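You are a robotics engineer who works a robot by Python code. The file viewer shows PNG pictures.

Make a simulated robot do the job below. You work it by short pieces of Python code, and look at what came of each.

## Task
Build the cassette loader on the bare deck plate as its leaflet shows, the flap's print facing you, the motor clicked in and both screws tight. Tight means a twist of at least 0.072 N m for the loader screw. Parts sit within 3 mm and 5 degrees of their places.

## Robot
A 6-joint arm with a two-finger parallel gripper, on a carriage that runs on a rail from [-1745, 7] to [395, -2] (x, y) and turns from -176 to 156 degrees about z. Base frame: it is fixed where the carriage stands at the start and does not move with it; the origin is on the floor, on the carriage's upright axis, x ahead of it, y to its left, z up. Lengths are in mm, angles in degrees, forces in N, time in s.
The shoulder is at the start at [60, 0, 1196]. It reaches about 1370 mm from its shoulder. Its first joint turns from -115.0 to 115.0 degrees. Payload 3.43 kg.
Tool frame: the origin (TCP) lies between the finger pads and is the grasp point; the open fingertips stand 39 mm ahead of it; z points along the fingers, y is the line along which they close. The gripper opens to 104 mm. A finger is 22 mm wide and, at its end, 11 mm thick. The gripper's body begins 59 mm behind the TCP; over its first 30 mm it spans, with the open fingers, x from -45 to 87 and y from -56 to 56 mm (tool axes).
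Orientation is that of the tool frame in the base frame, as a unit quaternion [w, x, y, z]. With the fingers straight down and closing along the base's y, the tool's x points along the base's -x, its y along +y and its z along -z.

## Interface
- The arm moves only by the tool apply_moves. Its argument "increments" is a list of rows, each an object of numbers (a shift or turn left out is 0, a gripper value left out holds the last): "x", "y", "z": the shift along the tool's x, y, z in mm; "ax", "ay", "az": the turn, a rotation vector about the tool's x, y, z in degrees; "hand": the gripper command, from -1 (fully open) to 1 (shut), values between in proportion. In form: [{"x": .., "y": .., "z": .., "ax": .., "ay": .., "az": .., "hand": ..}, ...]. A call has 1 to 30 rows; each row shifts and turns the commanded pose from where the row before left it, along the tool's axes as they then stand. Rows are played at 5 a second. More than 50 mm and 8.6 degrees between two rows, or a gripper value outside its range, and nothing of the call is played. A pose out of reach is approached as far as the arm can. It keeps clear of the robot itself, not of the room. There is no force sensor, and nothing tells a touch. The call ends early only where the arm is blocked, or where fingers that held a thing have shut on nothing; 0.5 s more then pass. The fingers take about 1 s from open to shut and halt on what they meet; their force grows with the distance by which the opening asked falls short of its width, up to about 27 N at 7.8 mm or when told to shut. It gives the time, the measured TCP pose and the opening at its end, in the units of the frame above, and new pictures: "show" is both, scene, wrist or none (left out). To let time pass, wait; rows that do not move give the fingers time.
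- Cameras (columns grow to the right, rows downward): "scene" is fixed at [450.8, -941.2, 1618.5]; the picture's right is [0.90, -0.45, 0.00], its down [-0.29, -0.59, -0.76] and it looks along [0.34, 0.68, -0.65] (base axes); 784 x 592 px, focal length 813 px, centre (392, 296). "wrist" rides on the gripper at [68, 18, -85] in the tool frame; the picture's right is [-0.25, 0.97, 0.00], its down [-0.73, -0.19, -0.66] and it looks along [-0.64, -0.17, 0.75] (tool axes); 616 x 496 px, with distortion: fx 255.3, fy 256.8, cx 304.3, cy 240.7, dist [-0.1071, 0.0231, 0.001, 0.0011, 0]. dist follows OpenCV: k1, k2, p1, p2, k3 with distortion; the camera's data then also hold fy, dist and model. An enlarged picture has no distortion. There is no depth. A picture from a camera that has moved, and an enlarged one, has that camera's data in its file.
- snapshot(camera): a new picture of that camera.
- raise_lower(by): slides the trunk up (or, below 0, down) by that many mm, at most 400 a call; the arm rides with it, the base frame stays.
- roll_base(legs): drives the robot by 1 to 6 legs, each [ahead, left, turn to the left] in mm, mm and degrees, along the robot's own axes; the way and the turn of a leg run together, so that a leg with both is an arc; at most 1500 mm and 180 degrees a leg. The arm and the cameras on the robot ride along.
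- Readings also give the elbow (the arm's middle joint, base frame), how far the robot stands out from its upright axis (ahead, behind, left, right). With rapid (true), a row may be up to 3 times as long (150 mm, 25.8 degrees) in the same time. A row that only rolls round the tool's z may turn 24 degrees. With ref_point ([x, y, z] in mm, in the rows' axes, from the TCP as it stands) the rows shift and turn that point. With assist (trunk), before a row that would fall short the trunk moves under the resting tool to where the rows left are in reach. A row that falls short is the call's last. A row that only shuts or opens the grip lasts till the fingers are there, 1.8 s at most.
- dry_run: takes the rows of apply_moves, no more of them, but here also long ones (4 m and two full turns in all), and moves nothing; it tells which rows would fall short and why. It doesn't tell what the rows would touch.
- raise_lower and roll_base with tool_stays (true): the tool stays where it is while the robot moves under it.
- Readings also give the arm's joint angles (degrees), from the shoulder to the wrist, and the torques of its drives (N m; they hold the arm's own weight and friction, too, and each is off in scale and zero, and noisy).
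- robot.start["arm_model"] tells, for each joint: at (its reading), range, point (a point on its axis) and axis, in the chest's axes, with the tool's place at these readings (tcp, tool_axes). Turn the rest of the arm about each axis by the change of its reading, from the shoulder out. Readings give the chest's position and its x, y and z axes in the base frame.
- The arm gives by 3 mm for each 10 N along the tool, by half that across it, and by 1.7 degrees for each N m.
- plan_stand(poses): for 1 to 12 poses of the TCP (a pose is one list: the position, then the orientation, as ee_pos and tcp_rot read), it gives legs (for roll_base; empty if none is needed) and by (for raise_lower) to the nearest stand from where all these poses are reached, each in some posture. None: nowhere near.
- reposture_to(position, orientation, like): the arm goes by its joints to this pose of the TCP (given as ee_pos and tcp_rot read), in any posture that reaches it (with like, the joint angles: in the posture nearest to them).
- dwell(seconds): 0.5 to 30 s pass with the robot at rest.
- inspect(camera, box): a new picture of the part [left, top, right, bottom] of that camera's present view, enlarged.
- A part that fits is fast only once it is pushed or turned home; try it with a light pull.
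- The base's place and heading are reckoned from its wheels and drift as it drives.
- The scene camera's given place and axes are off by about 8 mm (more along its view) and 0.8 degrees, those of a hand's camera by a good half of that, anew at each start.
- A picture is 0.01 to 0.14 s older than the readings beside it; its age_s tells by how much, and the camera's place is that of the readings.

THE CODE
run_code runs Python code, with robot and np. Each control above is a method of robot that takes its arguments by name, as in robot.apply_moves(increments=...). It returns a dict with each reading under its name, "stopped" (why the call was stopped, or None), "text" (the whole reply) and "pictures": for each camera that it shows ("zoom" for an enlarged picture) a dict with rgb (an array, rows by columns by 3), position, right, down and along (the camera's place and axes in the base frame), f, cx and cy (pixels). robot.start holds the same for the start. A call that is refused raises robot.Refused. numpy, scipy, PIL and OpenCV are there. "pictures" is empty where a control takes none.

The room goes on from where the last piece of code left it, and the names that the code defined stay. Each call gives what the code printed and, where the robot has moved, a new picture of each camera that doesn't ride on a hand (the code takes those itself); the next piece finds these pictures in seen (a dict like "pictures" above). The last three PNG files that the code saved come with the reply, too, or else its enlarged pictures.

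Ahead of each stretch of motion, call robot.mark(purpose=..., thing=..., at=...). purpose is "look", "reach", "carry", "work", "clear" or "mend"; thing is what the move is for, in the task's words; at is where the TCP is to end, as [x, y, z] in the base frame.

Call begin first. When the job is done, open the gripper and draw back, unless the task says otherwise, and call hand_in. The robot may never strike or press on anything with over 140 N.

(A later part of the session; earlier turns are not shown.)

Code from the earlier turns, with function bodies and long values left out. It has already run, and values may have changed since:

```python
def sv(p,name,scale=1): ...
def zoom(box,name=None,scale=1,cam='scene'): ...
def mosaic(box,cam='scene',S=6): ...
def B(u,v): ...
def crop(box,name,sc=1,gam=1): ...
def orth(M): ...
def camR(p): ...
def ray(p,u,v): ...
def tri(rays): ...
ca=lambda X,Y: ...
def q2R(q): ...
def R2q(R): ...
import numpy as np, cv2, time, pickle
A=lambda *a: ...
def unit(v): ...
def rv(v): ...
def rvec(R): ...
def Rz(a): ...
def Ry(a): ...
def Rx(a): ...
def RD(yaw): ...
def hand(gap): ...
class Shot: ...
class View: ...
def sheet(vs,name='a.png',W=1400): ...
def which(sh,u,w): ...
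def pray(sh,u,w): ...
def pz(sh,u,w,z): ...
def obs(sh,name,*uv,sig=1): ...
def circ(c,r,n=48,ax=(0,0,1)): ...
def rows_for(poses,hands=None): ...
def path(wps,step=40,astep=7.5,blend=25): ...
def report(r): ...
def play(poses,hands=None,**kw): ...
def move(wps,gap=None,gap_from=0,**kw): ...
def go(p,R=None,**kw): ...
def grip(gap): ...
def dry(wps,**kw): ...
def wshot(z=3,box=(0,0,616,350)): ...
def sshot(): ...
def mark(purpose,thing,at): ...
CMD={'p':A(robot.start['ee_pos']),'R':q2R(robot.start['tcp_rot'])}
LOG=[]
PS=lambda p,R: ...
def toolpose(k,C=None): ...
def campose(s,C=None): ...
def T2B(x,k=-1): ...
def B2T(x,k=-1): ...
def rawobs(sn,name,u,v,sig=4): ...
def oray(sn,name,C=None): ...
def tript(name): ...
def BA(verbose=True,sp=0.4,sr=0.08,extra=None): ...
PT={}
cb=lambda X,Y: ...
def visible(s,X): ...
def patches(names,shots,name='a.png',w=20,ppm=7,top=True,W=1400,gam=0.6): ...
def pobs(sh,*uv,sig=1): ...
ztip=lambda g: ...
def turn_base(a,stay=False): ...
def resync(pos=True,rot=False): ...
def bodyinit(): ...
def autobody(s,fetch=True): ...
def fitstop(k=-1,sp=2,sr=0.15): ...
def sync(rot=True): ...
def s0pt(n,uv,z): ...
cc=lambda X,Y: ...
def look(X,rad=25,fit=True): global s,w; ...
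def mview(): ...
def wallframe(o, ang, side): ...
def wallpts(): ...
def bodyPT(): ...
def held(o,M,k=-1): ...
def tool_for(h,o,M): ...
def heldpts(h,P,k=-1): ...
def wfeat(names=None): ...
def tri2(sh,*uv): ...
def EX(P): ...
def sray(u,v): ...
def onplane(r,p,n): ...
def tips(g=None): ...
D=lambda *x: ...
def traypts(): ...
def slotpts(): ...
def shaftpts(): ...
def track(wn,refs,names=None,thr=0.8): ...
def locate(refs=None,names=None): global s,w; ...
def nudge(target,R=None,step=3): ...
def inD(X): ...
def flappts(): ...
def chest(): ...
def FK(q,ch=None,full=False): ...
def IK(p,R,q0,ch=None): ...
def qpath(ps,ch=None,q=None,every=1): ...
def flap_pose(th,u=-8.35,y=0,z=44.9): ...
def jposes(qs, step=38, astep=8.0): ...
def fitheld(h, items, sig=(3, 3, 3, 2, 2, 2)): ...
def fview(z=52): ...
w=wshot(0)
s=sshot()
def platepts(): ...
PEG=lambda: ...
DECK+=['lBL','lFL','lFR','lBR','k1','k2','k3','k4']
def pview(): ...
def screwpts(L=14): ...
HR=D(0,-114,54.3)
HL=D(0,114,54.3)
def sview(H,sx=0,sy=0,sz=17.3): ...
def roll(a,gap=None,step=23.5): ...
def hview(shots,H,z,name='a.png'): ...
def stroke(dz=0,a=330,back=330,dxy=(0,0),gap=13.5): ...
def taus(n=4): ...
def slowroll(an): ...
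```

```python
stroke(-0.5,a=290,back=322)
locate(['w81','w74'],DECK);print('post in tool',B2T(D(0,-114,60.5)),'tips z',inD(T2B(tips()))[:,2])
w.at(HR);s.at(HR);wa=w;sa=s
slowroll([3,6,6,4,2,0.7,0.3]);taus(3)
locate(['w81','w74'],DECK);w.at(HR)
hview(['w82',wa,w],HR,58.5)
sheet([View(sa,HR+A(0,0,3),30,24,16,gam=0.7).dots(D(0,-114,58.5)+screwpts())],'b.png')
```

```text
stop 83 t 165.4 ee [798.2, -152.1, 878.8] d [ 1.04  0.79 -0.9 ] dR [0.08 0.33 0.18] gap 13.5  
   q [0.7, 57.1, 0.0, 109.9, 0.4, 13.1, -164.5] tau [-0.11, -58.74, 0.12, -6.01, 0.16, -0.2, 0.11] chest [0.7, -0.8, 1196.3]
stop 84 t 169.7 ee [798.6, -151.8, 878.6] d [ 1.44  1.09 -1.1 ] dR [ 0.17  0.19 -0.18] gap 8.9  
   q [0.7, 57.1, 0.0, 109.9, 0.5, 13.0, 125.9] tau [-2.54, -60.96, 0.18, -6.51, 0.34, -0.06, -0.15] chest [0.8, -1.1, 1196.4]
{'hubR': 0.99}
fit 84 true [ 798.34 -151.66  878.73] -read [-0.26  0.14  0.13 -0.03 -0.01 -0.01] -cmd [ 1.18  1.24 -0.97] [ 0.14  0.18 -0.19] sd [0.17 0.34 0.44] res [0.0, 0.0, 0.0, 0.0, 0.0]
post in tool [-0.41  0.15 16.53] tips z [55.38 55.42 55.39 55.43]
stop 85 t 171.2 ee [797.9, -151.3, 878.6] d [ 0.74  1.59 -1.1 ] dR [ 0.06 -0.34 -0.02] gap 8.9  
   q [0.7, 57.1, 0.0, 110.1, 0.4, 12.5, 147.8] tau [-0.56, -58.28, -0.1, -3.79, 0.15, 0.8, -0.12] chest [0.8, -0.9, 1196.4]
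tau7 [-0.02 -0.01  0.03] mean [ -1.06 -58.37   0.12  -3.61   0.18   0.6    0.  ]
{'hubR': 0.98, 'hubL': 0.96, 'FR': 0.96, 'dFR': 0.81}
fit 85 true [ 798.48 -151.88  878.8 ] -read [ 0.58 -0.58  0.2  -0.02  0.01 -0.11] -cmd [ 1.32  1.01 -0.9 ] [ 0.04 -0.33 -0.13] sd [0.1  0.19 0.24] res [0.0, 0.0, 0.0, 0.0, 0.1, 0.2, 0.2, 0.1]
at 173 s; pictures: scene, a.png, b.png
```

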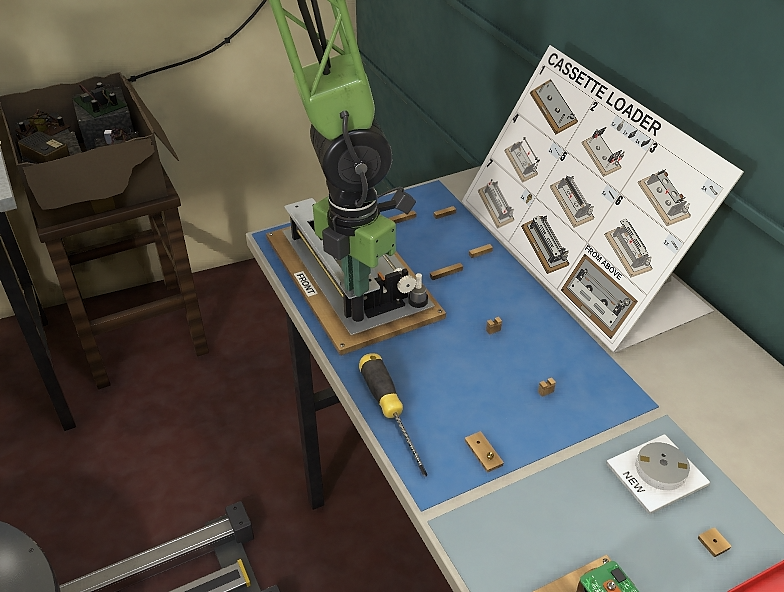

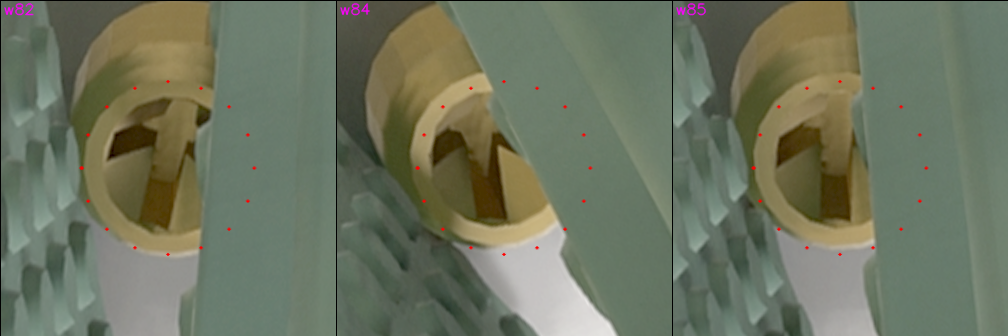

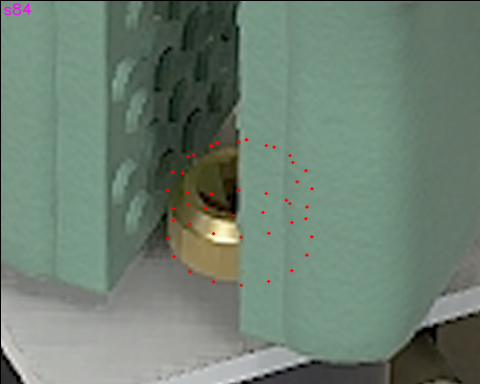

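```python
def probe(steps,n=2):
    out=[]
    for a in steps:
        r=robot.apply_moves(increments=[{'az':float(a)}]);CMD['R']=CMD['R']@Rz(a)
        T=[r['joint torques'][-1]]+[robot.dwell(seconds=0.5)['joint torques'][-1] for i in range(n)]
        print(a,r['joint angles'][4:],round(r['joint angles'][4]+r['joint angles'][6],1),T,r['finger_gap']);out.append(T)
    report(r);return out
probe([0.1]*7,1)
sv(np.zeros((8,8,3)),'a.png')
```

```text
0.1 [1.1, 13.0, 147.3] 148.4 [-0.03, -0.06] 8.9
0.1 [1.0, 13.1, 147.2] 148.2 [0.04, 0.12] 8.9
0.1 [1.2, 13.0, 147.0] 148.2 [0.01, 0.06] 8.9
0.1 [1.8, 12.5, 146.8] 148.6 [0.02, -0.06] 8.9
0.1 [1.8, 12.6, 146.9] 148.7 [-0.16, 0.05] 8.9
0.1 [1.3, 12.7, 147.4] 148.7 [-0.1, 0.0] 8.9
0.1 [1.5, 12.6, 147.2] 148.7 [0.14, -0.09] 8.9
stop 86 t 178.3 ee [797.7, -151.4, 878.5] d [ 0.54  1.49 -1.2 ] dR [ 0.15 -0.21  0.09] gap 8.9  
   q [0.8, 57.1, 0.0, 110.1, 1.5, 12.6, 147.2] tau [-1.38, -60.65, -0.14, -6.46, -0.02, -0.11, 0.14] chest [0.7, -1.0, 1196.3]
at 179 s; pictures: scene, a.png
```

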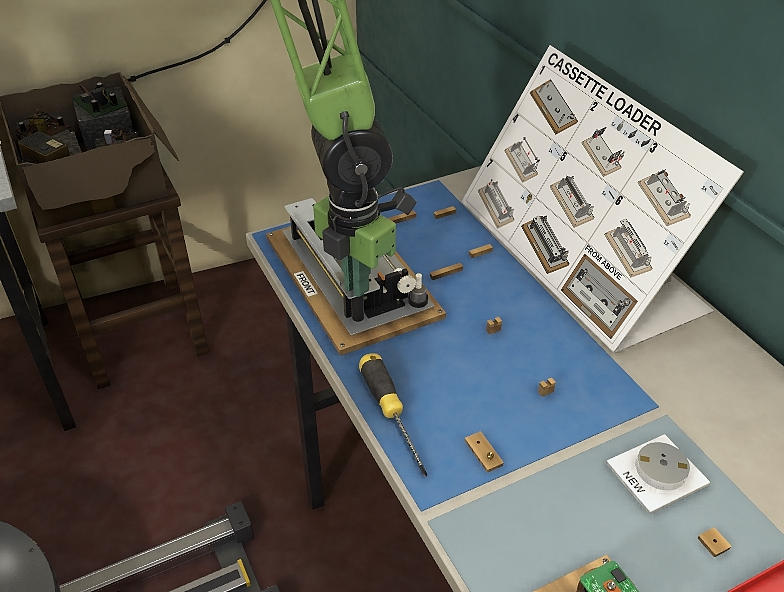

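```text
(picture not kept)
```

```python
def wrench(r,base):
    q=A(r['joint angles']);p,R=FK(q);J=[]
    for i in (0,1,3,4,5,6):
        q2=q.copy();q2[i]+=0.01;p2,R2=FK(q2);J.append(((p2+R2@A(0,0,21))-(p+R@A(0,0,21)))/np.radians(0.01)/1000)
    wt=1/A(0.6,0.7,0.5,0.12,0.12,0.1)
    return np.linalg.lstsq(np.array(J)*wt[:,None],(A(r['joint torques'])-base)[[0,1,3,4,5,6]]*wt,rcond=None)[0]
base=A(-0.8,-60.5,0.1,-6.2,0.07,0.03,-0.03)
p0=CMD['p'].copy()
r=move([(p0+CMD['R']@A(3.2,0,0),None,3)]);print('force (tool)',CMD['R'].T@wrench(r,base))
r=robot.dwell(seconds=0.5);print('force (tool)',CMD['R'].T@wrench(r,base));report(r)
locate(['w85','w74'],DECK);print('post in tool',B2T(D(0,-114,60.5)));w.at(HR);hview(['w85',w],HR,58)
```

```text
stop 87 t 179.5 ee [797.8, -151.4, 878.5] d [-2.36  0.38 -1.2 ] dR [0.34 0.06 0.09] gap 8.9  
   q [0.7, 57.2, 0.0, 109.8, 1.0, 13.1, 147.9] tau [-4.85, -63.8, 0.24, -11.59, 0.78, -1.92, -0.32] chest [0.5, -1.1, 1196.3]
force (tool) [10.28 -1.08 -0.56]
force (tool) [ 9.13 -0.68 -1.19]
stop 88 t 180.0 ee [797.9, -151.4, 878.5] d [-2.26  0.38 -1.2 ] dR [ 0.19  0.27 -0.02] gap 8.9  
   q [0.7, 57.2, 0.0, 109.8, 0.6, 13.4, 148.3] tau [-4.85, -63.81, -0.07, -11.68, 0.33, -1.67, -0.08] chest [0.6, -1.1, 1196.3]
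{'hubR': 1.0, 'hubL': 1.0, 'FR': 0.97, 'dFR': 0.9}
fit 88 true [ 798.59 -152.22  878.99] -read [ 0.69 -0.82  0.49  0.03 -0.04  0.01] -cmd [-1.57 -0.44 -0.71] [ 0.22  0.23 -0.01] sd [0.1  0.21 0.25] res [0.0, 0.0, 0.0, 0.0, 0.3, 0.1, 0.3, 0.5]
post in tool [-0.36 -0.3  16.79]
at 180 s; pictures: scene, a.png
```

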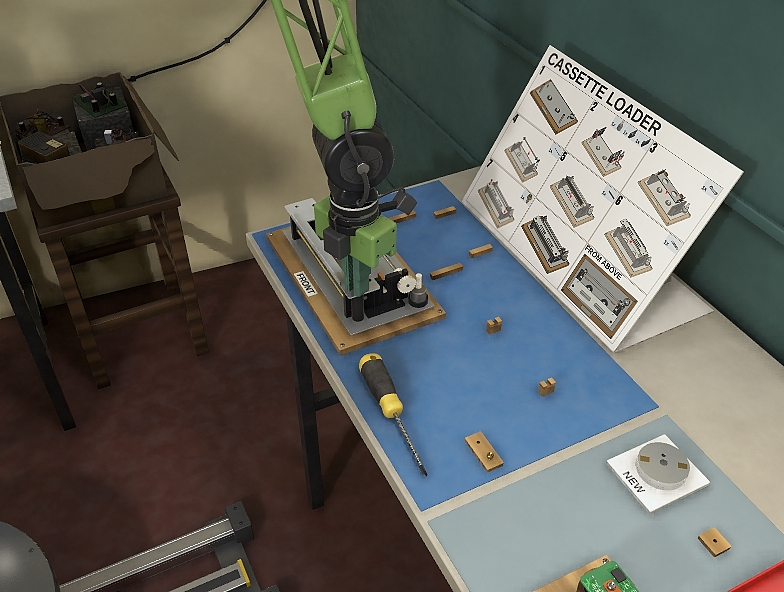

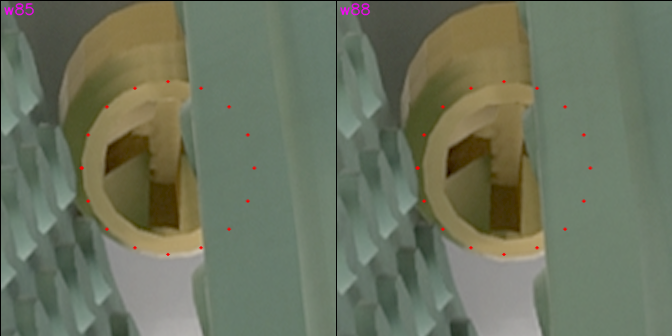

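```python
r=move([(p0+CMD['R']@A(6.4,0,0),None,3)]);print('force (tool)',CMD['R'].T@wrench(r,base))
r=robot.dwell(seconds=0.5);print('force (tool)',CMD['R'].T@wrench(r,base));report(r)
locate(['w85','w74'],DECK);print('post in tool',B2T(D(0,-114,60.5)));w.at(HR);hview(['w88',w],HR,58)
```

```text
stop 89 t 180.9 ee [800.7, -152.1, 878.9] d [-2.46 -1.43 -0.8 ] dR [0.24 0.62 0.09] gap 8.9  
   q [0.6, 57.3, 0.0, 109.4, 0.2, 14.0, 148.6] tau [-6.5, -65.87, 0.34, -16.52, 0.44, -3.64, -0.08] chest [-0.6, 1.2, 1195.9]
force (tool) [17.13  1.65 -0.07]
force (tool) [16.64  1.99 -0.27]
stop 90 t 181.4 ee [801.0, -152.0, 878.8] d [-2.16 -1.33 -0.9 ] dR [0.24 0.62 0.09] gap 8.9  
   q [0.6, 57.3, 0.0, 109.4, 0.3, 14.0, 148.5] tau [-6.2, -65.69, 0.27, -16.98, 0.35, -3.49, 0.02] chest [-0.5, 1.2, 1195.9]
{'hubR': 0.99, 'hubL': 1.0, 'FR': 0.98, 'dFR': 0.89}
fit 90 true [ 799.88 -151.8   879.01] -read [-1.12  0.2   0.21 -0.03 -0.09 -0.01] -cmd [-3.29 -1.13 -0.69] [0.21 0.54 0.09] sd [0.1  0.21 0.25] res [0.0, 0.0, 0.0, 0.0, 0.2, 0.1, 0.3, 0.6]
post in tool [-1.62 -0.32 16.83]
at 181 s; pictures: scene, a.png
```

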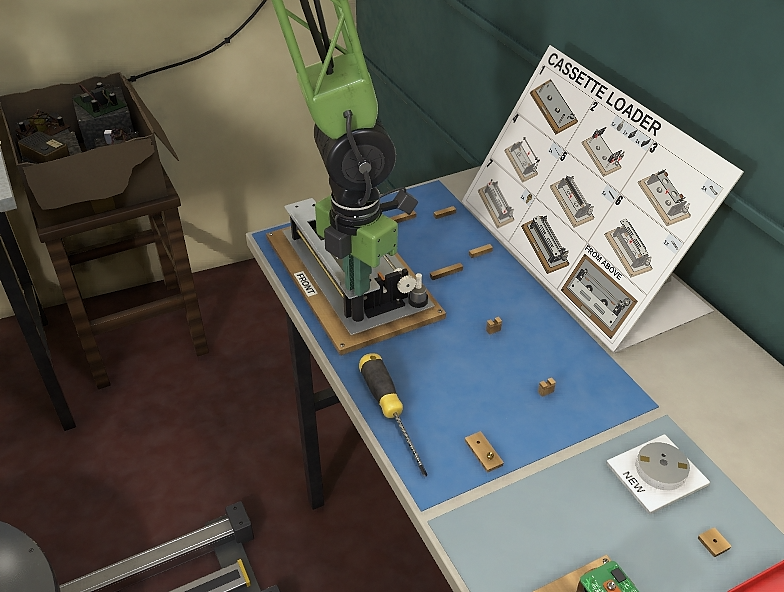

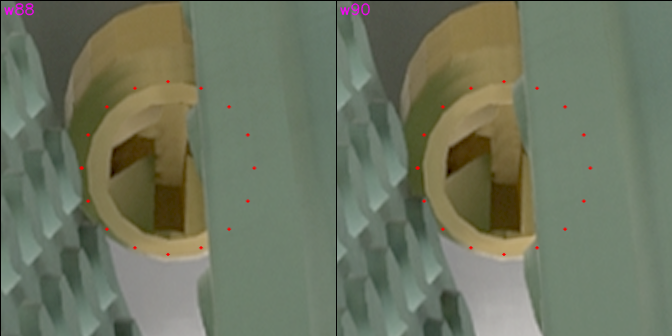

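```python
mark('clear','screw',p0+A(0,0,25))
go(p0+CMD['R']@A(1.5,0,-0.3))
g2=PT['sc2']+A(0,0,17.4);mark('reach','screw',g2)
grip(19)
sync(False)
move([(CMD['p']+A(0,-3,25),Rz(8)@CMD['R'],20),((822,-300,900),RD(-170)),(g2+A(0,0,40),RD(-180)),(g2+A(0,0,9),None,15)])
look([PT['sc2']],15)
sheet([View(s.at(HR),HR+A(0,0,3),30,30,12,gam=0.7),View(w,PT['sc2']+A(0,0,3),40,36,10).dots(T2B(tips()))])
wfeat(['sc2','mat1','tip'])
```

```text
stop 91 t 181.9 ee [800.8, -152.0, 878.8] d [ 2.23  0.37 -1.2 ] dR [0.23 0.04 0.21] gap 8.9  
   q [0.7, 57.2, 0.0, 109.8, 1.2, 13.0, 147.5] tau [-2.24, -61.19, 0.3, -6.05, 0.18, 0.2, -0.01] chest [0.4, -0.4, 1196.2]
stop 92 t 182.5 ee [799.5, -151.6, 879.3] d [ 0.93  0.77 -0.7 ] dR [ 0.25 -0.07  0.21] gap 18.8  
   q [0.7, 57.1, 0.0, 109.9, 1.1, 13.0, 147.7] tau [0.28, -58.82, 0.22, -5.57, 0.01, 0.01, -0.04] chest [0.1, -0.3, 1196.2]
stop 93 t 185.4 ee [841.9, -446.1, 821.2] d [-1.36  1.   -0.84] dR [ 0.11  0.   -0.23] gap 19.1  
   q [19.0, 66.6, 0.0, 87.1, 0.3, 26.3, 150.7] tau [-1.04, -69.93, 0.28, -9.85, 0.14, 0.12, -0.08] chest [0.2, -0.4, 1196.1]
fit 93 true [ 842.75 -446.79  821.12] -read [ 0.85 -0.69 -0.08  0.01 -0.    0.  ] -cmd [-0.51  0.31 -0.91] [ 0.13 -0.   -0.23] sd [0.83 0.93 1.45] res [0.0, 0.0, 0.0, 0.0]
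at 185 s; pictures: scene, a.png, b.png
```

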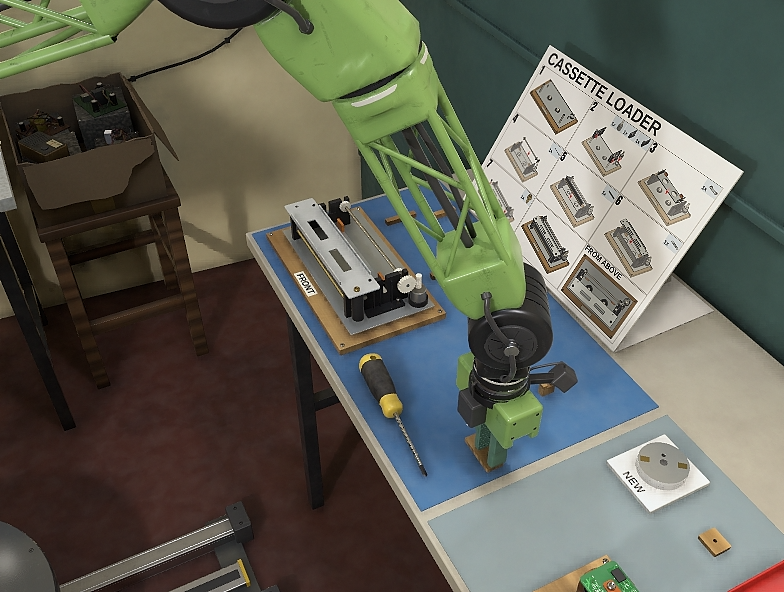

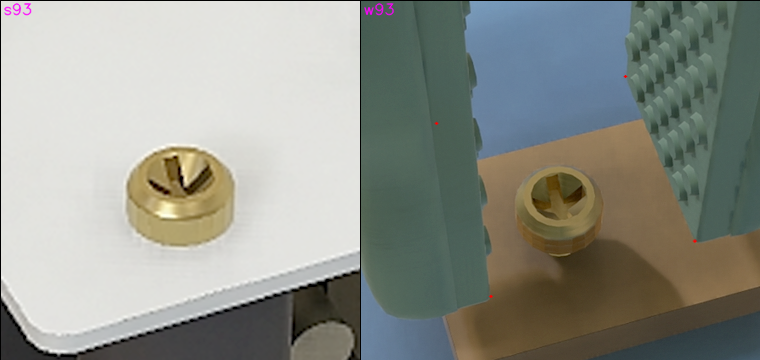

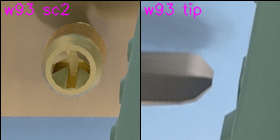

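```python
pobs('b',(70,72));fitstop();print(B2T(PT['sc2']))
sync(False);d=g2-CMD['p']
move([(CMD['p']+d*A(0.6,0.6,1)-A(0,0,0.3),None,4)],gap=15)
look([PT['sc2']],5);print(B2T(PT['sc2']))
sheet([View(w,PT['sc2']+A(0,0,1),30,24,12).dots(T2B(tips())).dots(PT['sc2']+screwpts()[:13])])
```

```text
fit 93 true [ 842.87 -446.72  820.9 ] -read [ 0.97 -0.62 -0.3  -0.01 -0.01 -0.  ] -cmd [-0.39  0.39 -1.13] [ 0.1  -0.01 -0.23] sd [0.18 0.19 0.35] res [0.0, 0.0, 0.0, 0.0, 0.0]
[ 0.38  0.43 25.27]
stop 94 t 186.5 ee [843.4, -449.4, 812.9] d [ 0.29 -2.45  0.16] dR [ 0.11 -0.11 -0.23] gap 15.4  
   q [19.0, 67.3, 0.0, 86.7, 0.3, 26.0, 150.7] tau [-0.97, -68.87, 0.12, -9.58, 0.08, -0.04, -0.04] chest [0.2, -0.5, 1196.1]
fit 94 true [ 843.06 -448.64  812.92] -read [-0.34  0.76  0.02  0.01  0.    0.  ] -cmd [-0.04 -1.69  0.19] [ 0.12 -0.11 -0.23] sd [0.83 0.92 1.46] res [0.0, 0.0, 0.0, 0.0]
[ 0.16 -1.5  17.29]
at 187 s; pictures: scene, a.png
```

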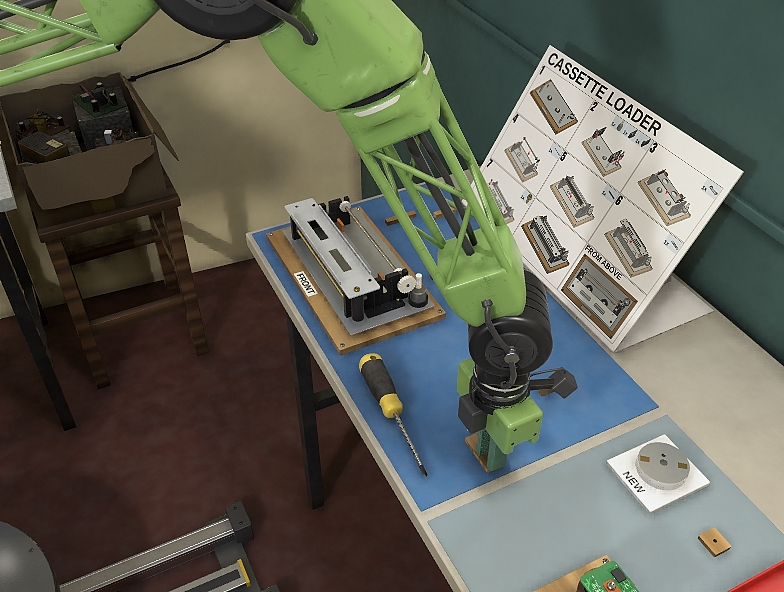

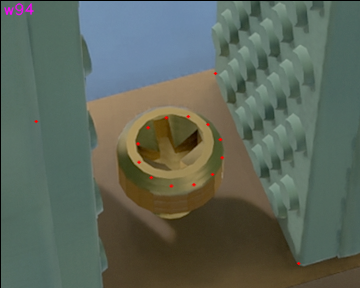

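```python
obs('a','sc2',(169.5,140));fitstop();print(B2T(PT['sc2']));S2=B2T(PT['sc2'])
r=grip(0);assert 7<r['finger_gap']<10.5
DECK.remove('sc2');sync(False)
mark('carry','screw',HL+A(0,0,26))
ps=path([(CMD['p']+A(0,0,14),RD(-172),8),((838,-400,885),RD(-110)),((825,-230,925),RD(-20)),((808,-40,925),RD(65)),(HL+A(0,-4,52),RD(116)),(HL+A(0,0,37),RD(122),10)],astep=8.5)
print(len(ps));play(ps)
look([HL+A(0,0,8)],15)
sview(HL,S2[0],0,S2[2]);wfeat()
```

```text
fit 94 true [ 843.67 -447.95  811.86] -read [ 0.27  1.45 -1.04  0.02 -0.01 -0.  ] -cmd [ 0.56 -1.   -0.88] [ 0.13 -0.12 -0.23] sd [0.18 0.19 0.33] res [0.0, 0.0, 0.0, 0.0, 0.0]
[-0.45 -0.8  16.22]
stop 95 t 187.3 ee [843.3, -449.3, 813.1] d [ 0.19 -2.35  0.36] dR [ 0.11 -0.11 -0.23] gap 9.2  
   q [19.0, 67.3, 0.0, 86.7, 0.3, 26.0, 150.7] tau [-1.15, -68.21, 0.62, -9.33, 0.06, 0.09, -0.12] chest [0.2, -0.3, 1196.1]
39
stop 96 t 193.8 ee [810.2, -52.7, 926.0] d [0.99 0.81 1.  ] dR [ 0.31 -0.09 -0.04] gap 9.2  
   q [-6.9, 53.4, 0.0, 110.6, 1.1, 15.8, -63.3] tau [-2.43, -58.76, -0.07, -7.46, -0.26, 0.14, 0.17] chest [0.1, -0.7, 1196.1]
stop 97 t 195.9 ee [800.2, 78.0, 894.6] d [1.38 2.   1.6 ] dR [ 0.27  0.24 -0.25] gap 9.2  
   q [-16.9, 55.7, 0.0, 111.1, 1.1, 13.4, -116.0] tau [-0.55, -60.4, 0.33, -6.25, 0.21, 0.1, -0.08] chest [0.2, -0.4, 1196.1]
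fit 97 true [799.28  78.57 894.62] -read [-0.92  0.57  0.02 -0.02  0.    0.  ] -cmd [0.46 2.57 1.62] [ 0.25  0.25 -0.25] sd [0.51 1.35 0.86] res [0.0, 0.0, 0.0, 0.0, 0.0, 0.0, 0.0]
at 196 s; pictures: scene, a.png, b.png
```

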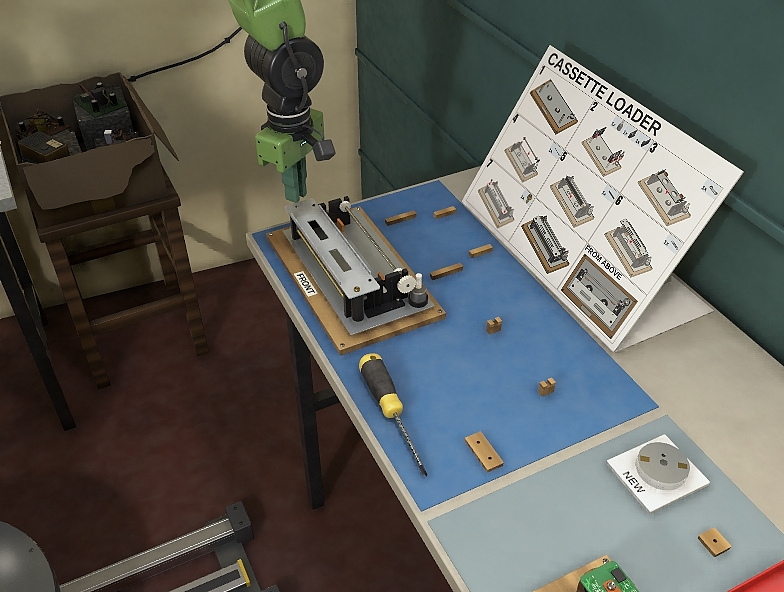

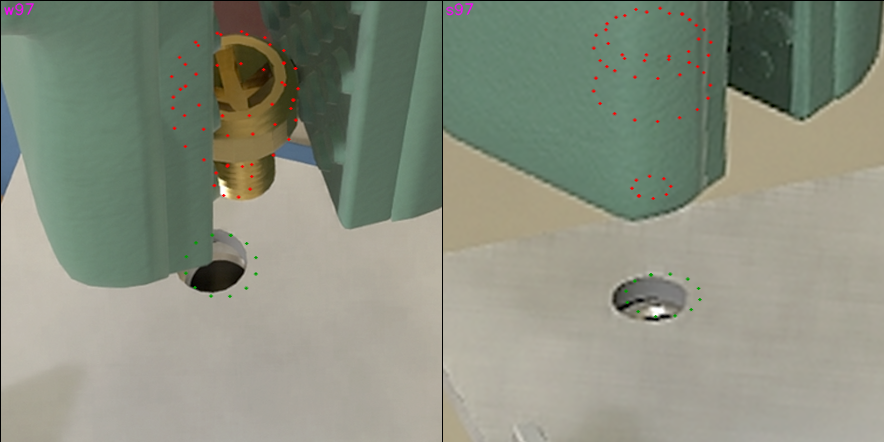

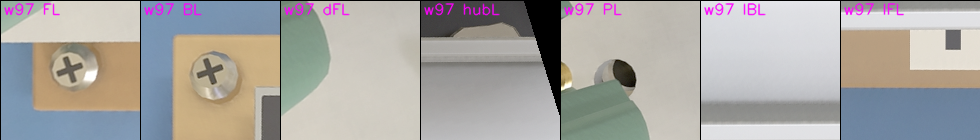

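```python
pobs('b',(70,70),(210,72),(910,70));fitstop()
hole=inD(tri2('a',(212,260),(649,297))[0]);print('hole',hole,'post',inD(pz('a',222,282,PT['PL'][2])))
def ontoolz(r,z): p,Q=toolpose(-1);return B2T(onplane(r,T2B((0,0,z)),Q[:,2]))
print('head',ontoolz(pray('a',234,72),S2[2]),'tip',ontoolz(pray('a',244,173),S2[2]+13))
SC=A(-0.5,-0.8,30.5);print('tip',inD(T2B(SC)))
sync(False);d=D(hole[0]*0.6,114+(hole[1]-114)*0.6,55.8)-T2B(SC)
move([(CMD['p']+d*A(0.8,0.8,1),None,3)])
locate(['w97'],DECK);print('tip',inD(T2B(SC)))
w.at(HL);s.at(HL);sview(HL,S2[0],0,S2[2])
```

```text
fit 97 true [799.3   78.47 894.72] -read [-0.9   0.47  0.12  0.01 -0.03 -0.02] -cmd [0.48 2.48 1.72] [ 0.27  0.22 -0.27] sd [0.1  0.22 0.24] res [0.0, 0.0, 0.0, 0.0, 0.0, 0.0, 0.1, 0.0, 0.1, 0.0]
hole [ -0.92 114.48  53.98] post [ -0.   114.37  50.82]
head [-0.67 -0.   16.22] tip [-0.14 -0.77 29.22]
tip [  0.77 117.47  62.53]
stop 98 t 197.0 ee [800.1, 74.7, 887.3] d [ 1.87 -1.23 -0.69] dR [ 0.21  0.14 -0.41] gap 9.2  
   q [-16.6, 56.2, 0.0, 111.1, 1.1, 12.8, -116.3] tau [-1.69, -61.64, 0.14, -5.88, 0.06, 0.02, 0.0] chest [0.3, -0.3, 1196.1]
{'FL': 0.81, 'BL': 0.86, 'lFL': 0.99}
fit 98 true [799.    74.73 887.38] -read [-1.1   0.03  0.08  0.04  0.03  0.02] -cmd [ 0.77 -1.2  -0.61] [ 0.25  0.18 -0.39] sd [0.12 0.24 0.26] res [0.0, 0.0, 0.0, 0.0, 0.0, 0.1, 0.1, 0.1, 0.1, 0.1]
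tip [  0.51 113.72  55.19]
at 197 s; pictures: scene, a.png
```

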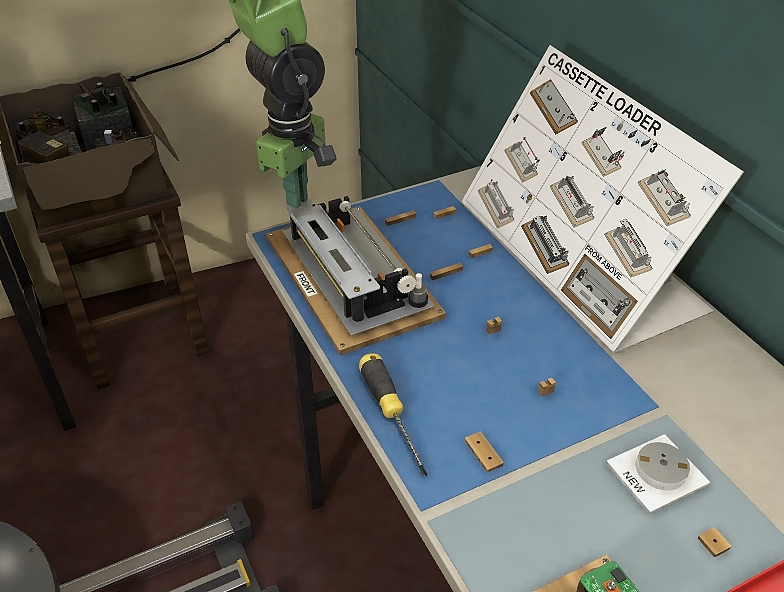

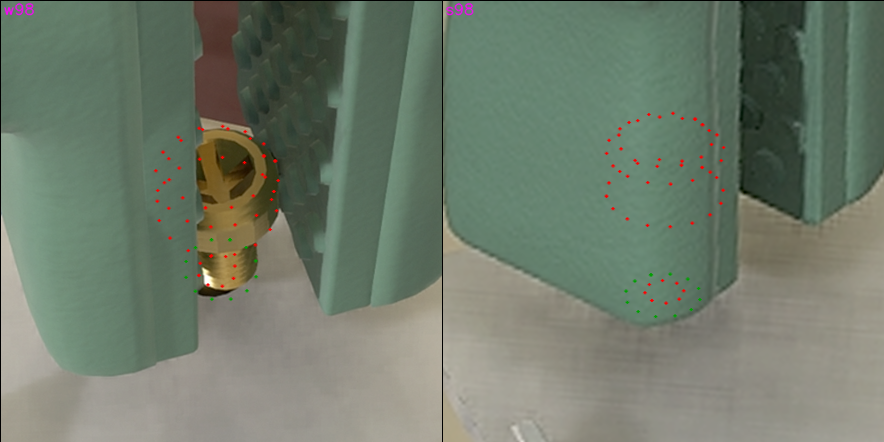

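```python
go(CMD['p']+A(-0.85,0.5,-0.3))
locate(['w97'],DECK);print('tip',inD(T2B(SC)))
w.at(HL);s.at(HL);sview(HL,S2[0],0,S2[2])
```

```text
stop 99 t 197.7 ee [797.5, 74.9, 886.8] d [ 0.12 -1.53 -0.89] dR [ 0.21  0.14 -0.41] gap 9.2  
   q [-16.7, 56.2, 0.0, 111.2, 1.1, 12.7, -116.2] tau [-0.82, -60.5, -0.31, -6.1, 0.16, 0.09, -0.1] chest [0.2, -0.4, 1196.1]
{'FL': 0.88, 'BL': 0.85, 'lFL': 1.0}
fit 99 true [798.25  75.39 887.09] -read [0.75 0.49 0.29 0.04 0.01 0.03] -cmd [ 0.87 -1.04 -0.6 ] [ 0.25  0.15 -0.38] sd [0.12 0.24 0.26] res [0.0, 0.0, 0.0, 0.0, 0.0, 0.0, 0.1, 0.0, 0.1, 0.1]
tip [ -0.23 114.37  54.9 ]
at 198 s; pictures: scene, a.png
```

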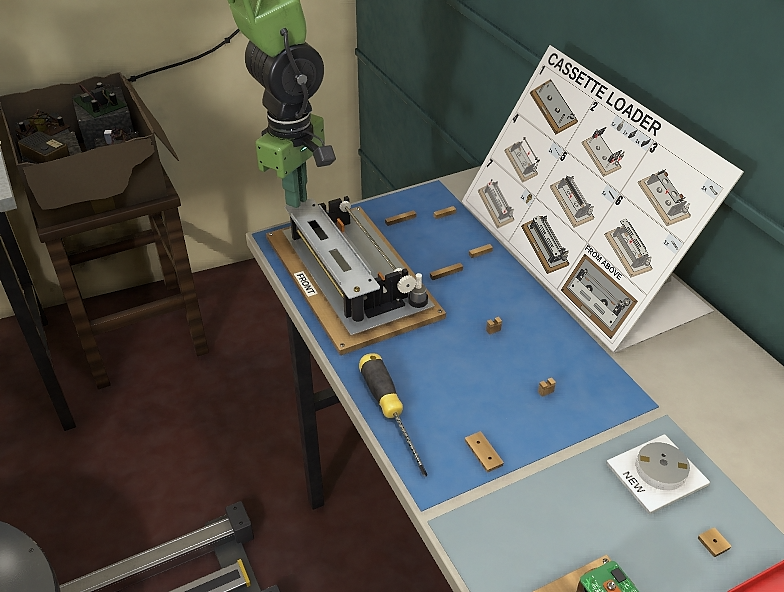

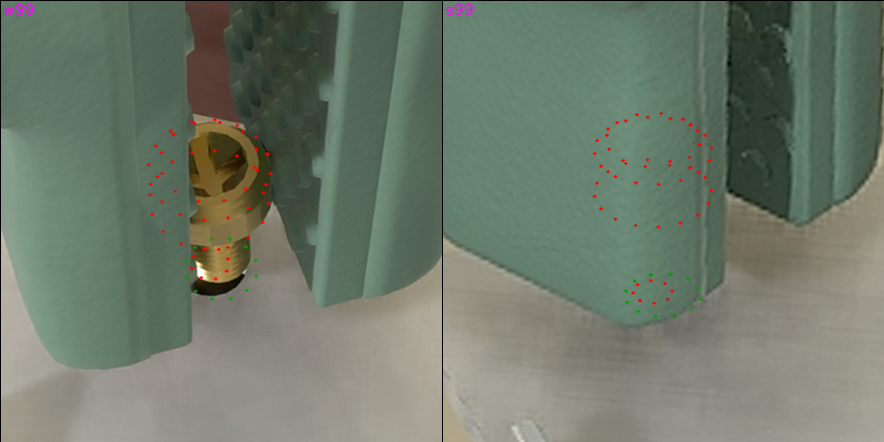

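```python
move([(CMD['p']+A(0,0,-4),None,1.5),(CMD['p']+A(0.6,0.2,-8.6),None,1.5)])
locate(['w97'],DECK);print('tip',inD(T2B(SC)),'post in tool',B2T(D(0,114,61.4)))
w.at(HL);s.at(HL);sview(HL,S2[0],0,S2[2])
```

```text
stop 100 t 199.2 ee [800.0, 76.2, 878.4] d [ 2.02 -0.43 -0.69] dR [ 0.11  0.2  -0.41] gap 9.2  
   q [-16.8, 56.9, 0.0, 111.0, 0.8, 12.3, -115.8] tau [-1.33, -57.9, -0.09, -5.8, -0.22, 0.07, 0.21] chest [-0.0, -0.4, 1196.2]
{'lFL': 0.91}
fit 100 true [798.75  76.28 879.09] -read [-1.25  0.08  0.69  0.    0.    0.04] -cmd [ 0.77 -0.34 -0.  ] [ 0.11  0.2  -0.37] sd [0.18 0.28 0.32] res [0.0, 0.0, 0.0, 0.0, 0.0, 0.0, 0.1, 0.0]
tip [  0.24 115.19  46.9 ] post in tool [ 0.34  0.06 16.  ]
at 199 s; pictures: scene, a.png
```

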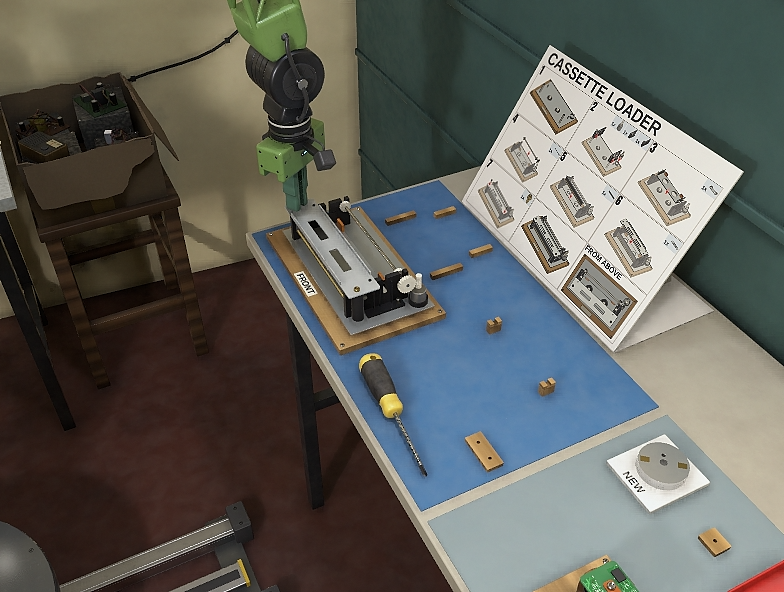

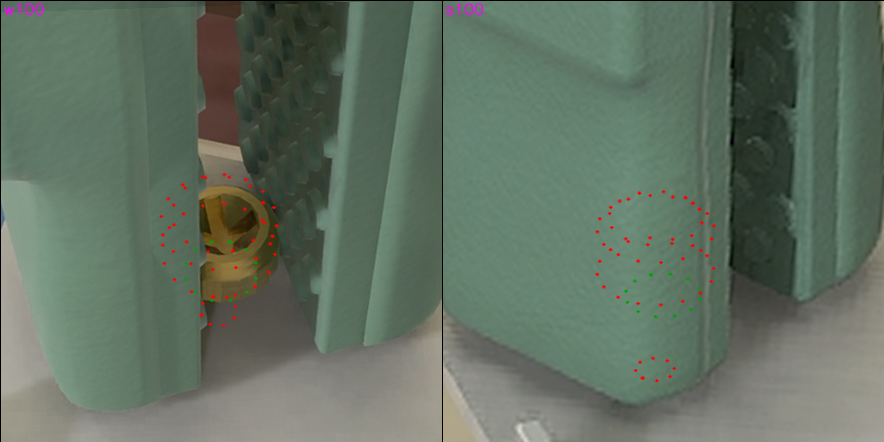

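```python
mark('work','screw',CMD['p'])
w100=w
roll(280)
look([HL],5)
wfeat();hview([w100,w],HL,61.2)
```

```text
stop 101 t 203.2 ee [799.0, 75.5, 878.0] d [ 1.02 -1.13 -1.09] dR [ 0.16 -0.2  -0.44] gap 9.2  
   q [-16.8, 56.9, 0.0, 111.2, 0.8, 11.6, 164.3] tau [-4.44, -59.62, 0.16, -4.44, 0.37, 0.41, 0.03] chest [0.2, -0.5, 1196.1]
fit 101 true [798.54  76.   878.32] -read [-0.46  0.5   0.32 -0.   -0.01 -0.  ] -cmd [ 0.56 -0.63 -0.77] [ 0.15 -0.21 -0.44] sd [0.64 1.55 1.06] res [0.0, 0.0, 0.0, 0.0]
at 203 s; pictures: scene, b.png, a.png
```

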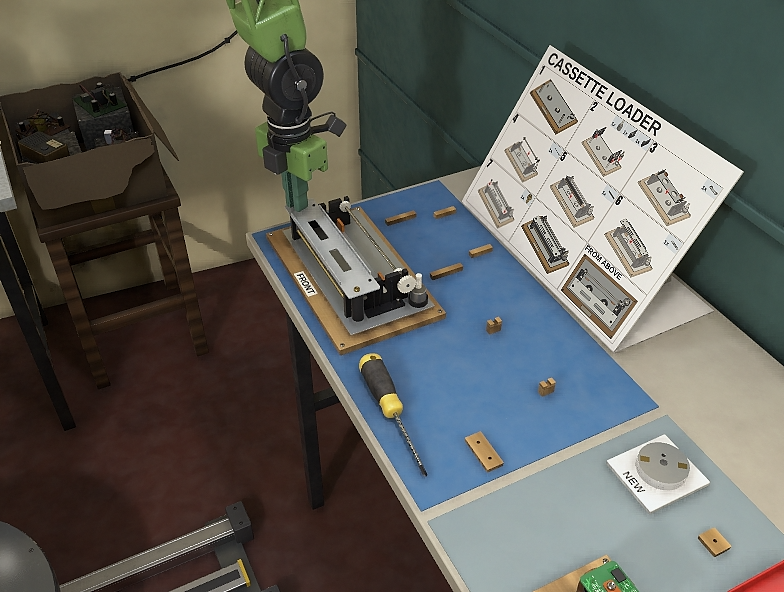

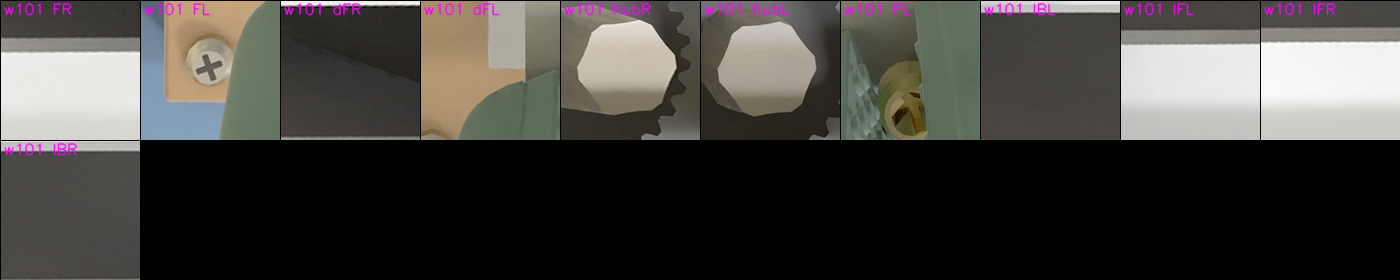

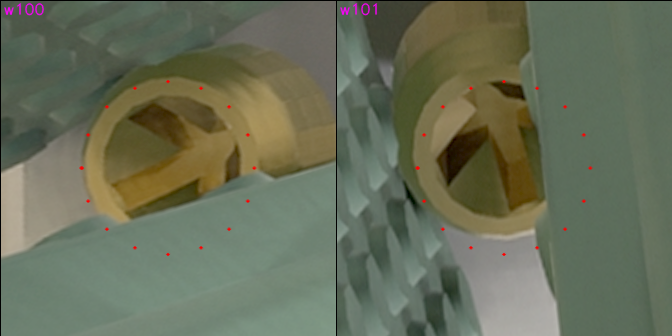

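```python
pobs('b',(209,68),(488,67),(627,68),(766,69));fitstop();ws=[w]
for dz,dxy in ((1.0,(0.1,-0.3)),(0,(0,0)),(0,(0,0)),(-0.3,(0,0))):
    stroke(dz,dxy=dxy)
    assert LOG[-1]['r']['finger_gap']>7.5
    locate(['w101'],DECK);print('post in tool',B2T(D(0,114,60.5)),'tips z',inD(T2B(tips()))[:,2].mean());w.at(HL);ws.append(w)
hview(ws[1:],HL,58)
```

```text
fit 101 true [798.41  75.64 878.65] -read [-0.59  0.14  0.65  0.04 -0.01 -0.03] -cmd [ 0.43 -0.99 -0.44] [ 0.2  -0.22 -0.47] sd [0.11 0.16 0.26] res [0.0, 0.0, 0.0, 0.0, 0.1, 0.1, 0.1, 0.1]
stop 102 t 208.0 ee [798.1, 75.7, 879.2] d [ 0.02 -0.63 -0.89] dR [-0.01 -0.11  0.09] gap 12.7  
   q [-16.8, 56.8, 0.0, 111.2, 0.0, 11.9, -165.5] tau [-0.67, -60.73, -0.13, -5.92, 0.02, 0.15, -0.03] chest [0.1, -0.3, 1196.1]
stop 103 t 212.7 ee [798.6, 75.2, 879.6] d [ 0.52 -1.13 -0.49] dR [ 0.02 -0.11 -0.32] gap 9.3  
   q [-16.8, 56.9, 0.0, 111.2, 0.3, 11.8, 164.8] tau [-1.8, -61.77, -0.4, -4.53, 0.05, 0.57, -0.23] chest [0.4, -0.4, 1196.1]
{'FL': 0.92, 'dFL': 0.97, 'hubR': 1.0, 'hubL': 1.0}
fit 103 true [798.28  75.53 878.53] -read [-0.32  0.33 -1.07  0.03  0.04 -0.08] -cmd [ 0.2  -0.8  -1.56] [ 0.05 -0.07 -0.4 ] sd [0.13 0.18 0.28] res [0.0, 0.0, 0.0, 0.0, 0.2, 0.3, 0.2, 0.1]
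post in tool [ 0.64 -0.23 16.34] tips z 55.136790687147666
stop 104 t 217.4 ee [799.4, 76.0, 878.7] d [ 1.32 -0.33 -1.39] dR [0.13 0.22 0.2 ] gap 14.2  
   q [-16.8, 56.9, 0.0, 110.9, 0.6, 12.4, -166.1] tau [-0.62, -60.03, 0.25, -5.79, 0.08, 0.08, 0.02] chest [0.2, -0.3, 1196.1]
stop 105 t 222.6 ee [798.6, 75.9, 879.1] d [ 0.52 -0.43 -0.99] dR [ 0.07 -0.34 -0.44] gap 9.1  
   q [-16.8, 56.9, 0.0, 111.3, 0.4, 11.5, 164.8] tau [0.52, -60.2, -0.3, -2.47, -0.12, 1.15, -0.01] chest [0.4, -0.1, 1196.1]
{'FL': 0.96, 'dFL': 0.99, 'hubR': 1.0, 'hubL': 1.0}
fit 105 true [798.26  75.53 878.46] -read [-0.34 -0.37 -0.64  0.05  0.02 -0.05] -cmd [ 0.17 -0.8  -1.63] [ 0.11 -0.32 -0.48] sd [0.13 0.18 0.29] res [0.0, 0.0, 0.0, 0.1, 0.1, 0.1, 0.2]
post in tool [ 0.6  -0.23 16.27] tips z 55.097926920307046
stop 106 t 227.6 ee [797.6, 75.7, 878.8] d [-0.48 -0.63 -1.29] dR [ 0.23 -0.02  0.09] gap 13.8  
   q [-16.8, 56.9, 0.0, 111.2, 0.7, 11.9, -166.2] tau [-0.2, -60.14, -0.33, -6.28, 0.08, -0.05, 0.07] chest [0.2, -0.4, 1196.1]
stop 107 t 232.3 ee [798.4, 74.4, 878.4] d [ 0.32 -1.93 -1.69] dR [ 0.16 -0.2  -0.57] gap 8.6  
   q [-16.8, 56.9, 0.0, 111.3, 0.4, 11.5, 164.8] tau [-3.66, -61.5, 0.18, -5.12, 0.17, 0.68, 0.11] chest [0.3, -0.4, 1196.1]
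{'FL': 0.96, 'dFL': 0.99, 'hubR': 1.0, 'hubL': 0.99}
fit 107 true [798.29  75.58 878.48] -read [-0.11  1.18  0.08  0.   -0.08  0.01] -cmd [ 0.2  -0.75 -1.61] [ 0.16 -0.28 -0.56] sd [0.12 0.18 0.28] res [0.0, 0.0, 0.0, 0.0, 0.1, 0.1, 0.1, 0.2]
post in tool [ 0.55 -0.18 16.29] tips z 55.212322779992476
stop 108 t 237.3 ee [798.7, 75.9, 877.9] d [ 0.62 -0.43 -1.89] dR [ 0.23 -0.02 -0.02] gap 13.7  
   q [-16.8, 56.9, 0.0, 111.1, 1.0, 12.0, -166.3] tau [0.25, -60.5, 0.09, -5.91, -0.05, 0.03, 0.12] chest [0.2, -0.4, 1196.1]
stop 109 t 242.4 ee [798.5, 75.4, 877.6] d [ 0.42 -0.93 -2.19] dR [ 0.36 -0.05 -0.32] gap 8.8  
   q [-16.7, 56.9, 0.0, 111.2, 2.1, 11.7, 162.7] tau [-0.43, -59.82, -0.19, -5.85, -0.04, 0.3, 0.06] chest [0.1, -0.2, 1196.1]
{'FL': 0.95, 'dFL': 0.98, 'hubR': 1.0, 'hubL': 1.0}
fit 109 true [798.62  75.61 878.69] -read [ 0.12  0.21  1.09  0.02 -0.08  0.08] -cmd [ 0.54 -0.72 -1.1 ] [ 0.38 -0.13 -0.25] sd [0.12 0.18 0.28] res [0.0, 0.1, 0.0, 0.0, 0.1, 0.1, 0.1, 0.1]
post in tool [ 0.25 -0.2  16.5 ] tips z 55.38487902052883
at 242 s; pictures: scene, a.png
```

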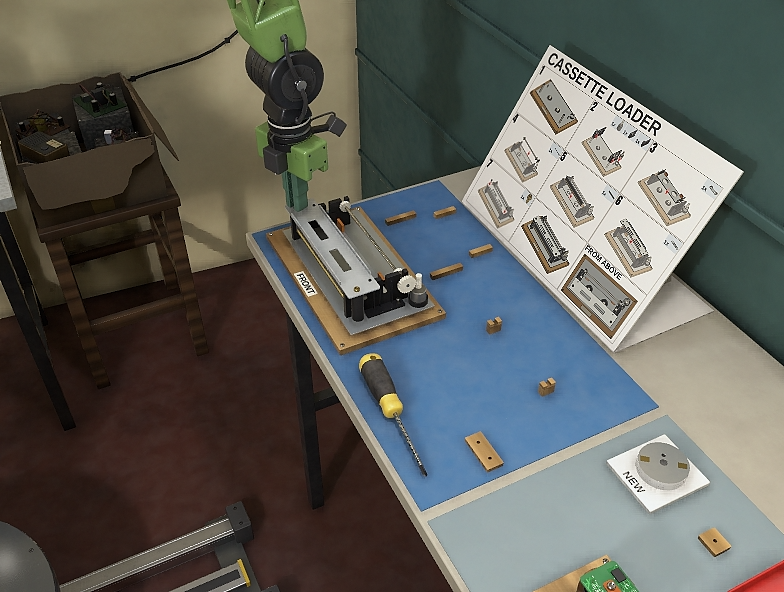

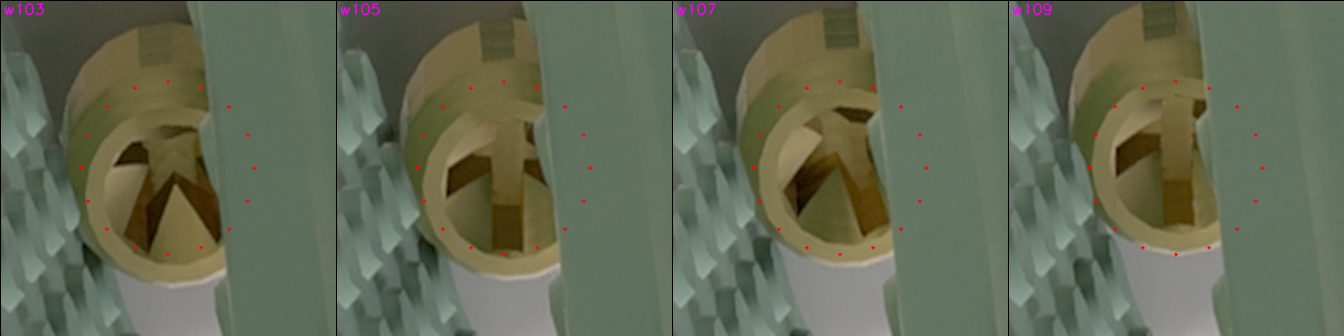

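```python
s.at((765,-330,795),100)
sheet([View(x,(759,-428,786.5),22,22,12,gam=0.55) for x in (s,'w93','w3','w2','w66')]+[View(x,(770,-280,797),130,46,5,top=True,gam=0.6) for x in (s,'w3','w2','w21')]+[View(s,(770,-290,797),70,100,5,gam=0.6),View('w21',(770,-270,797),70,100,5,gam=0.6),View('w27',(770,-270,797),60,60,5,gam=0.6),View('w12',(770,-270,797),80,100,5,gam=0.6)])
```

```text
at 242 s; pictures: a.png
```

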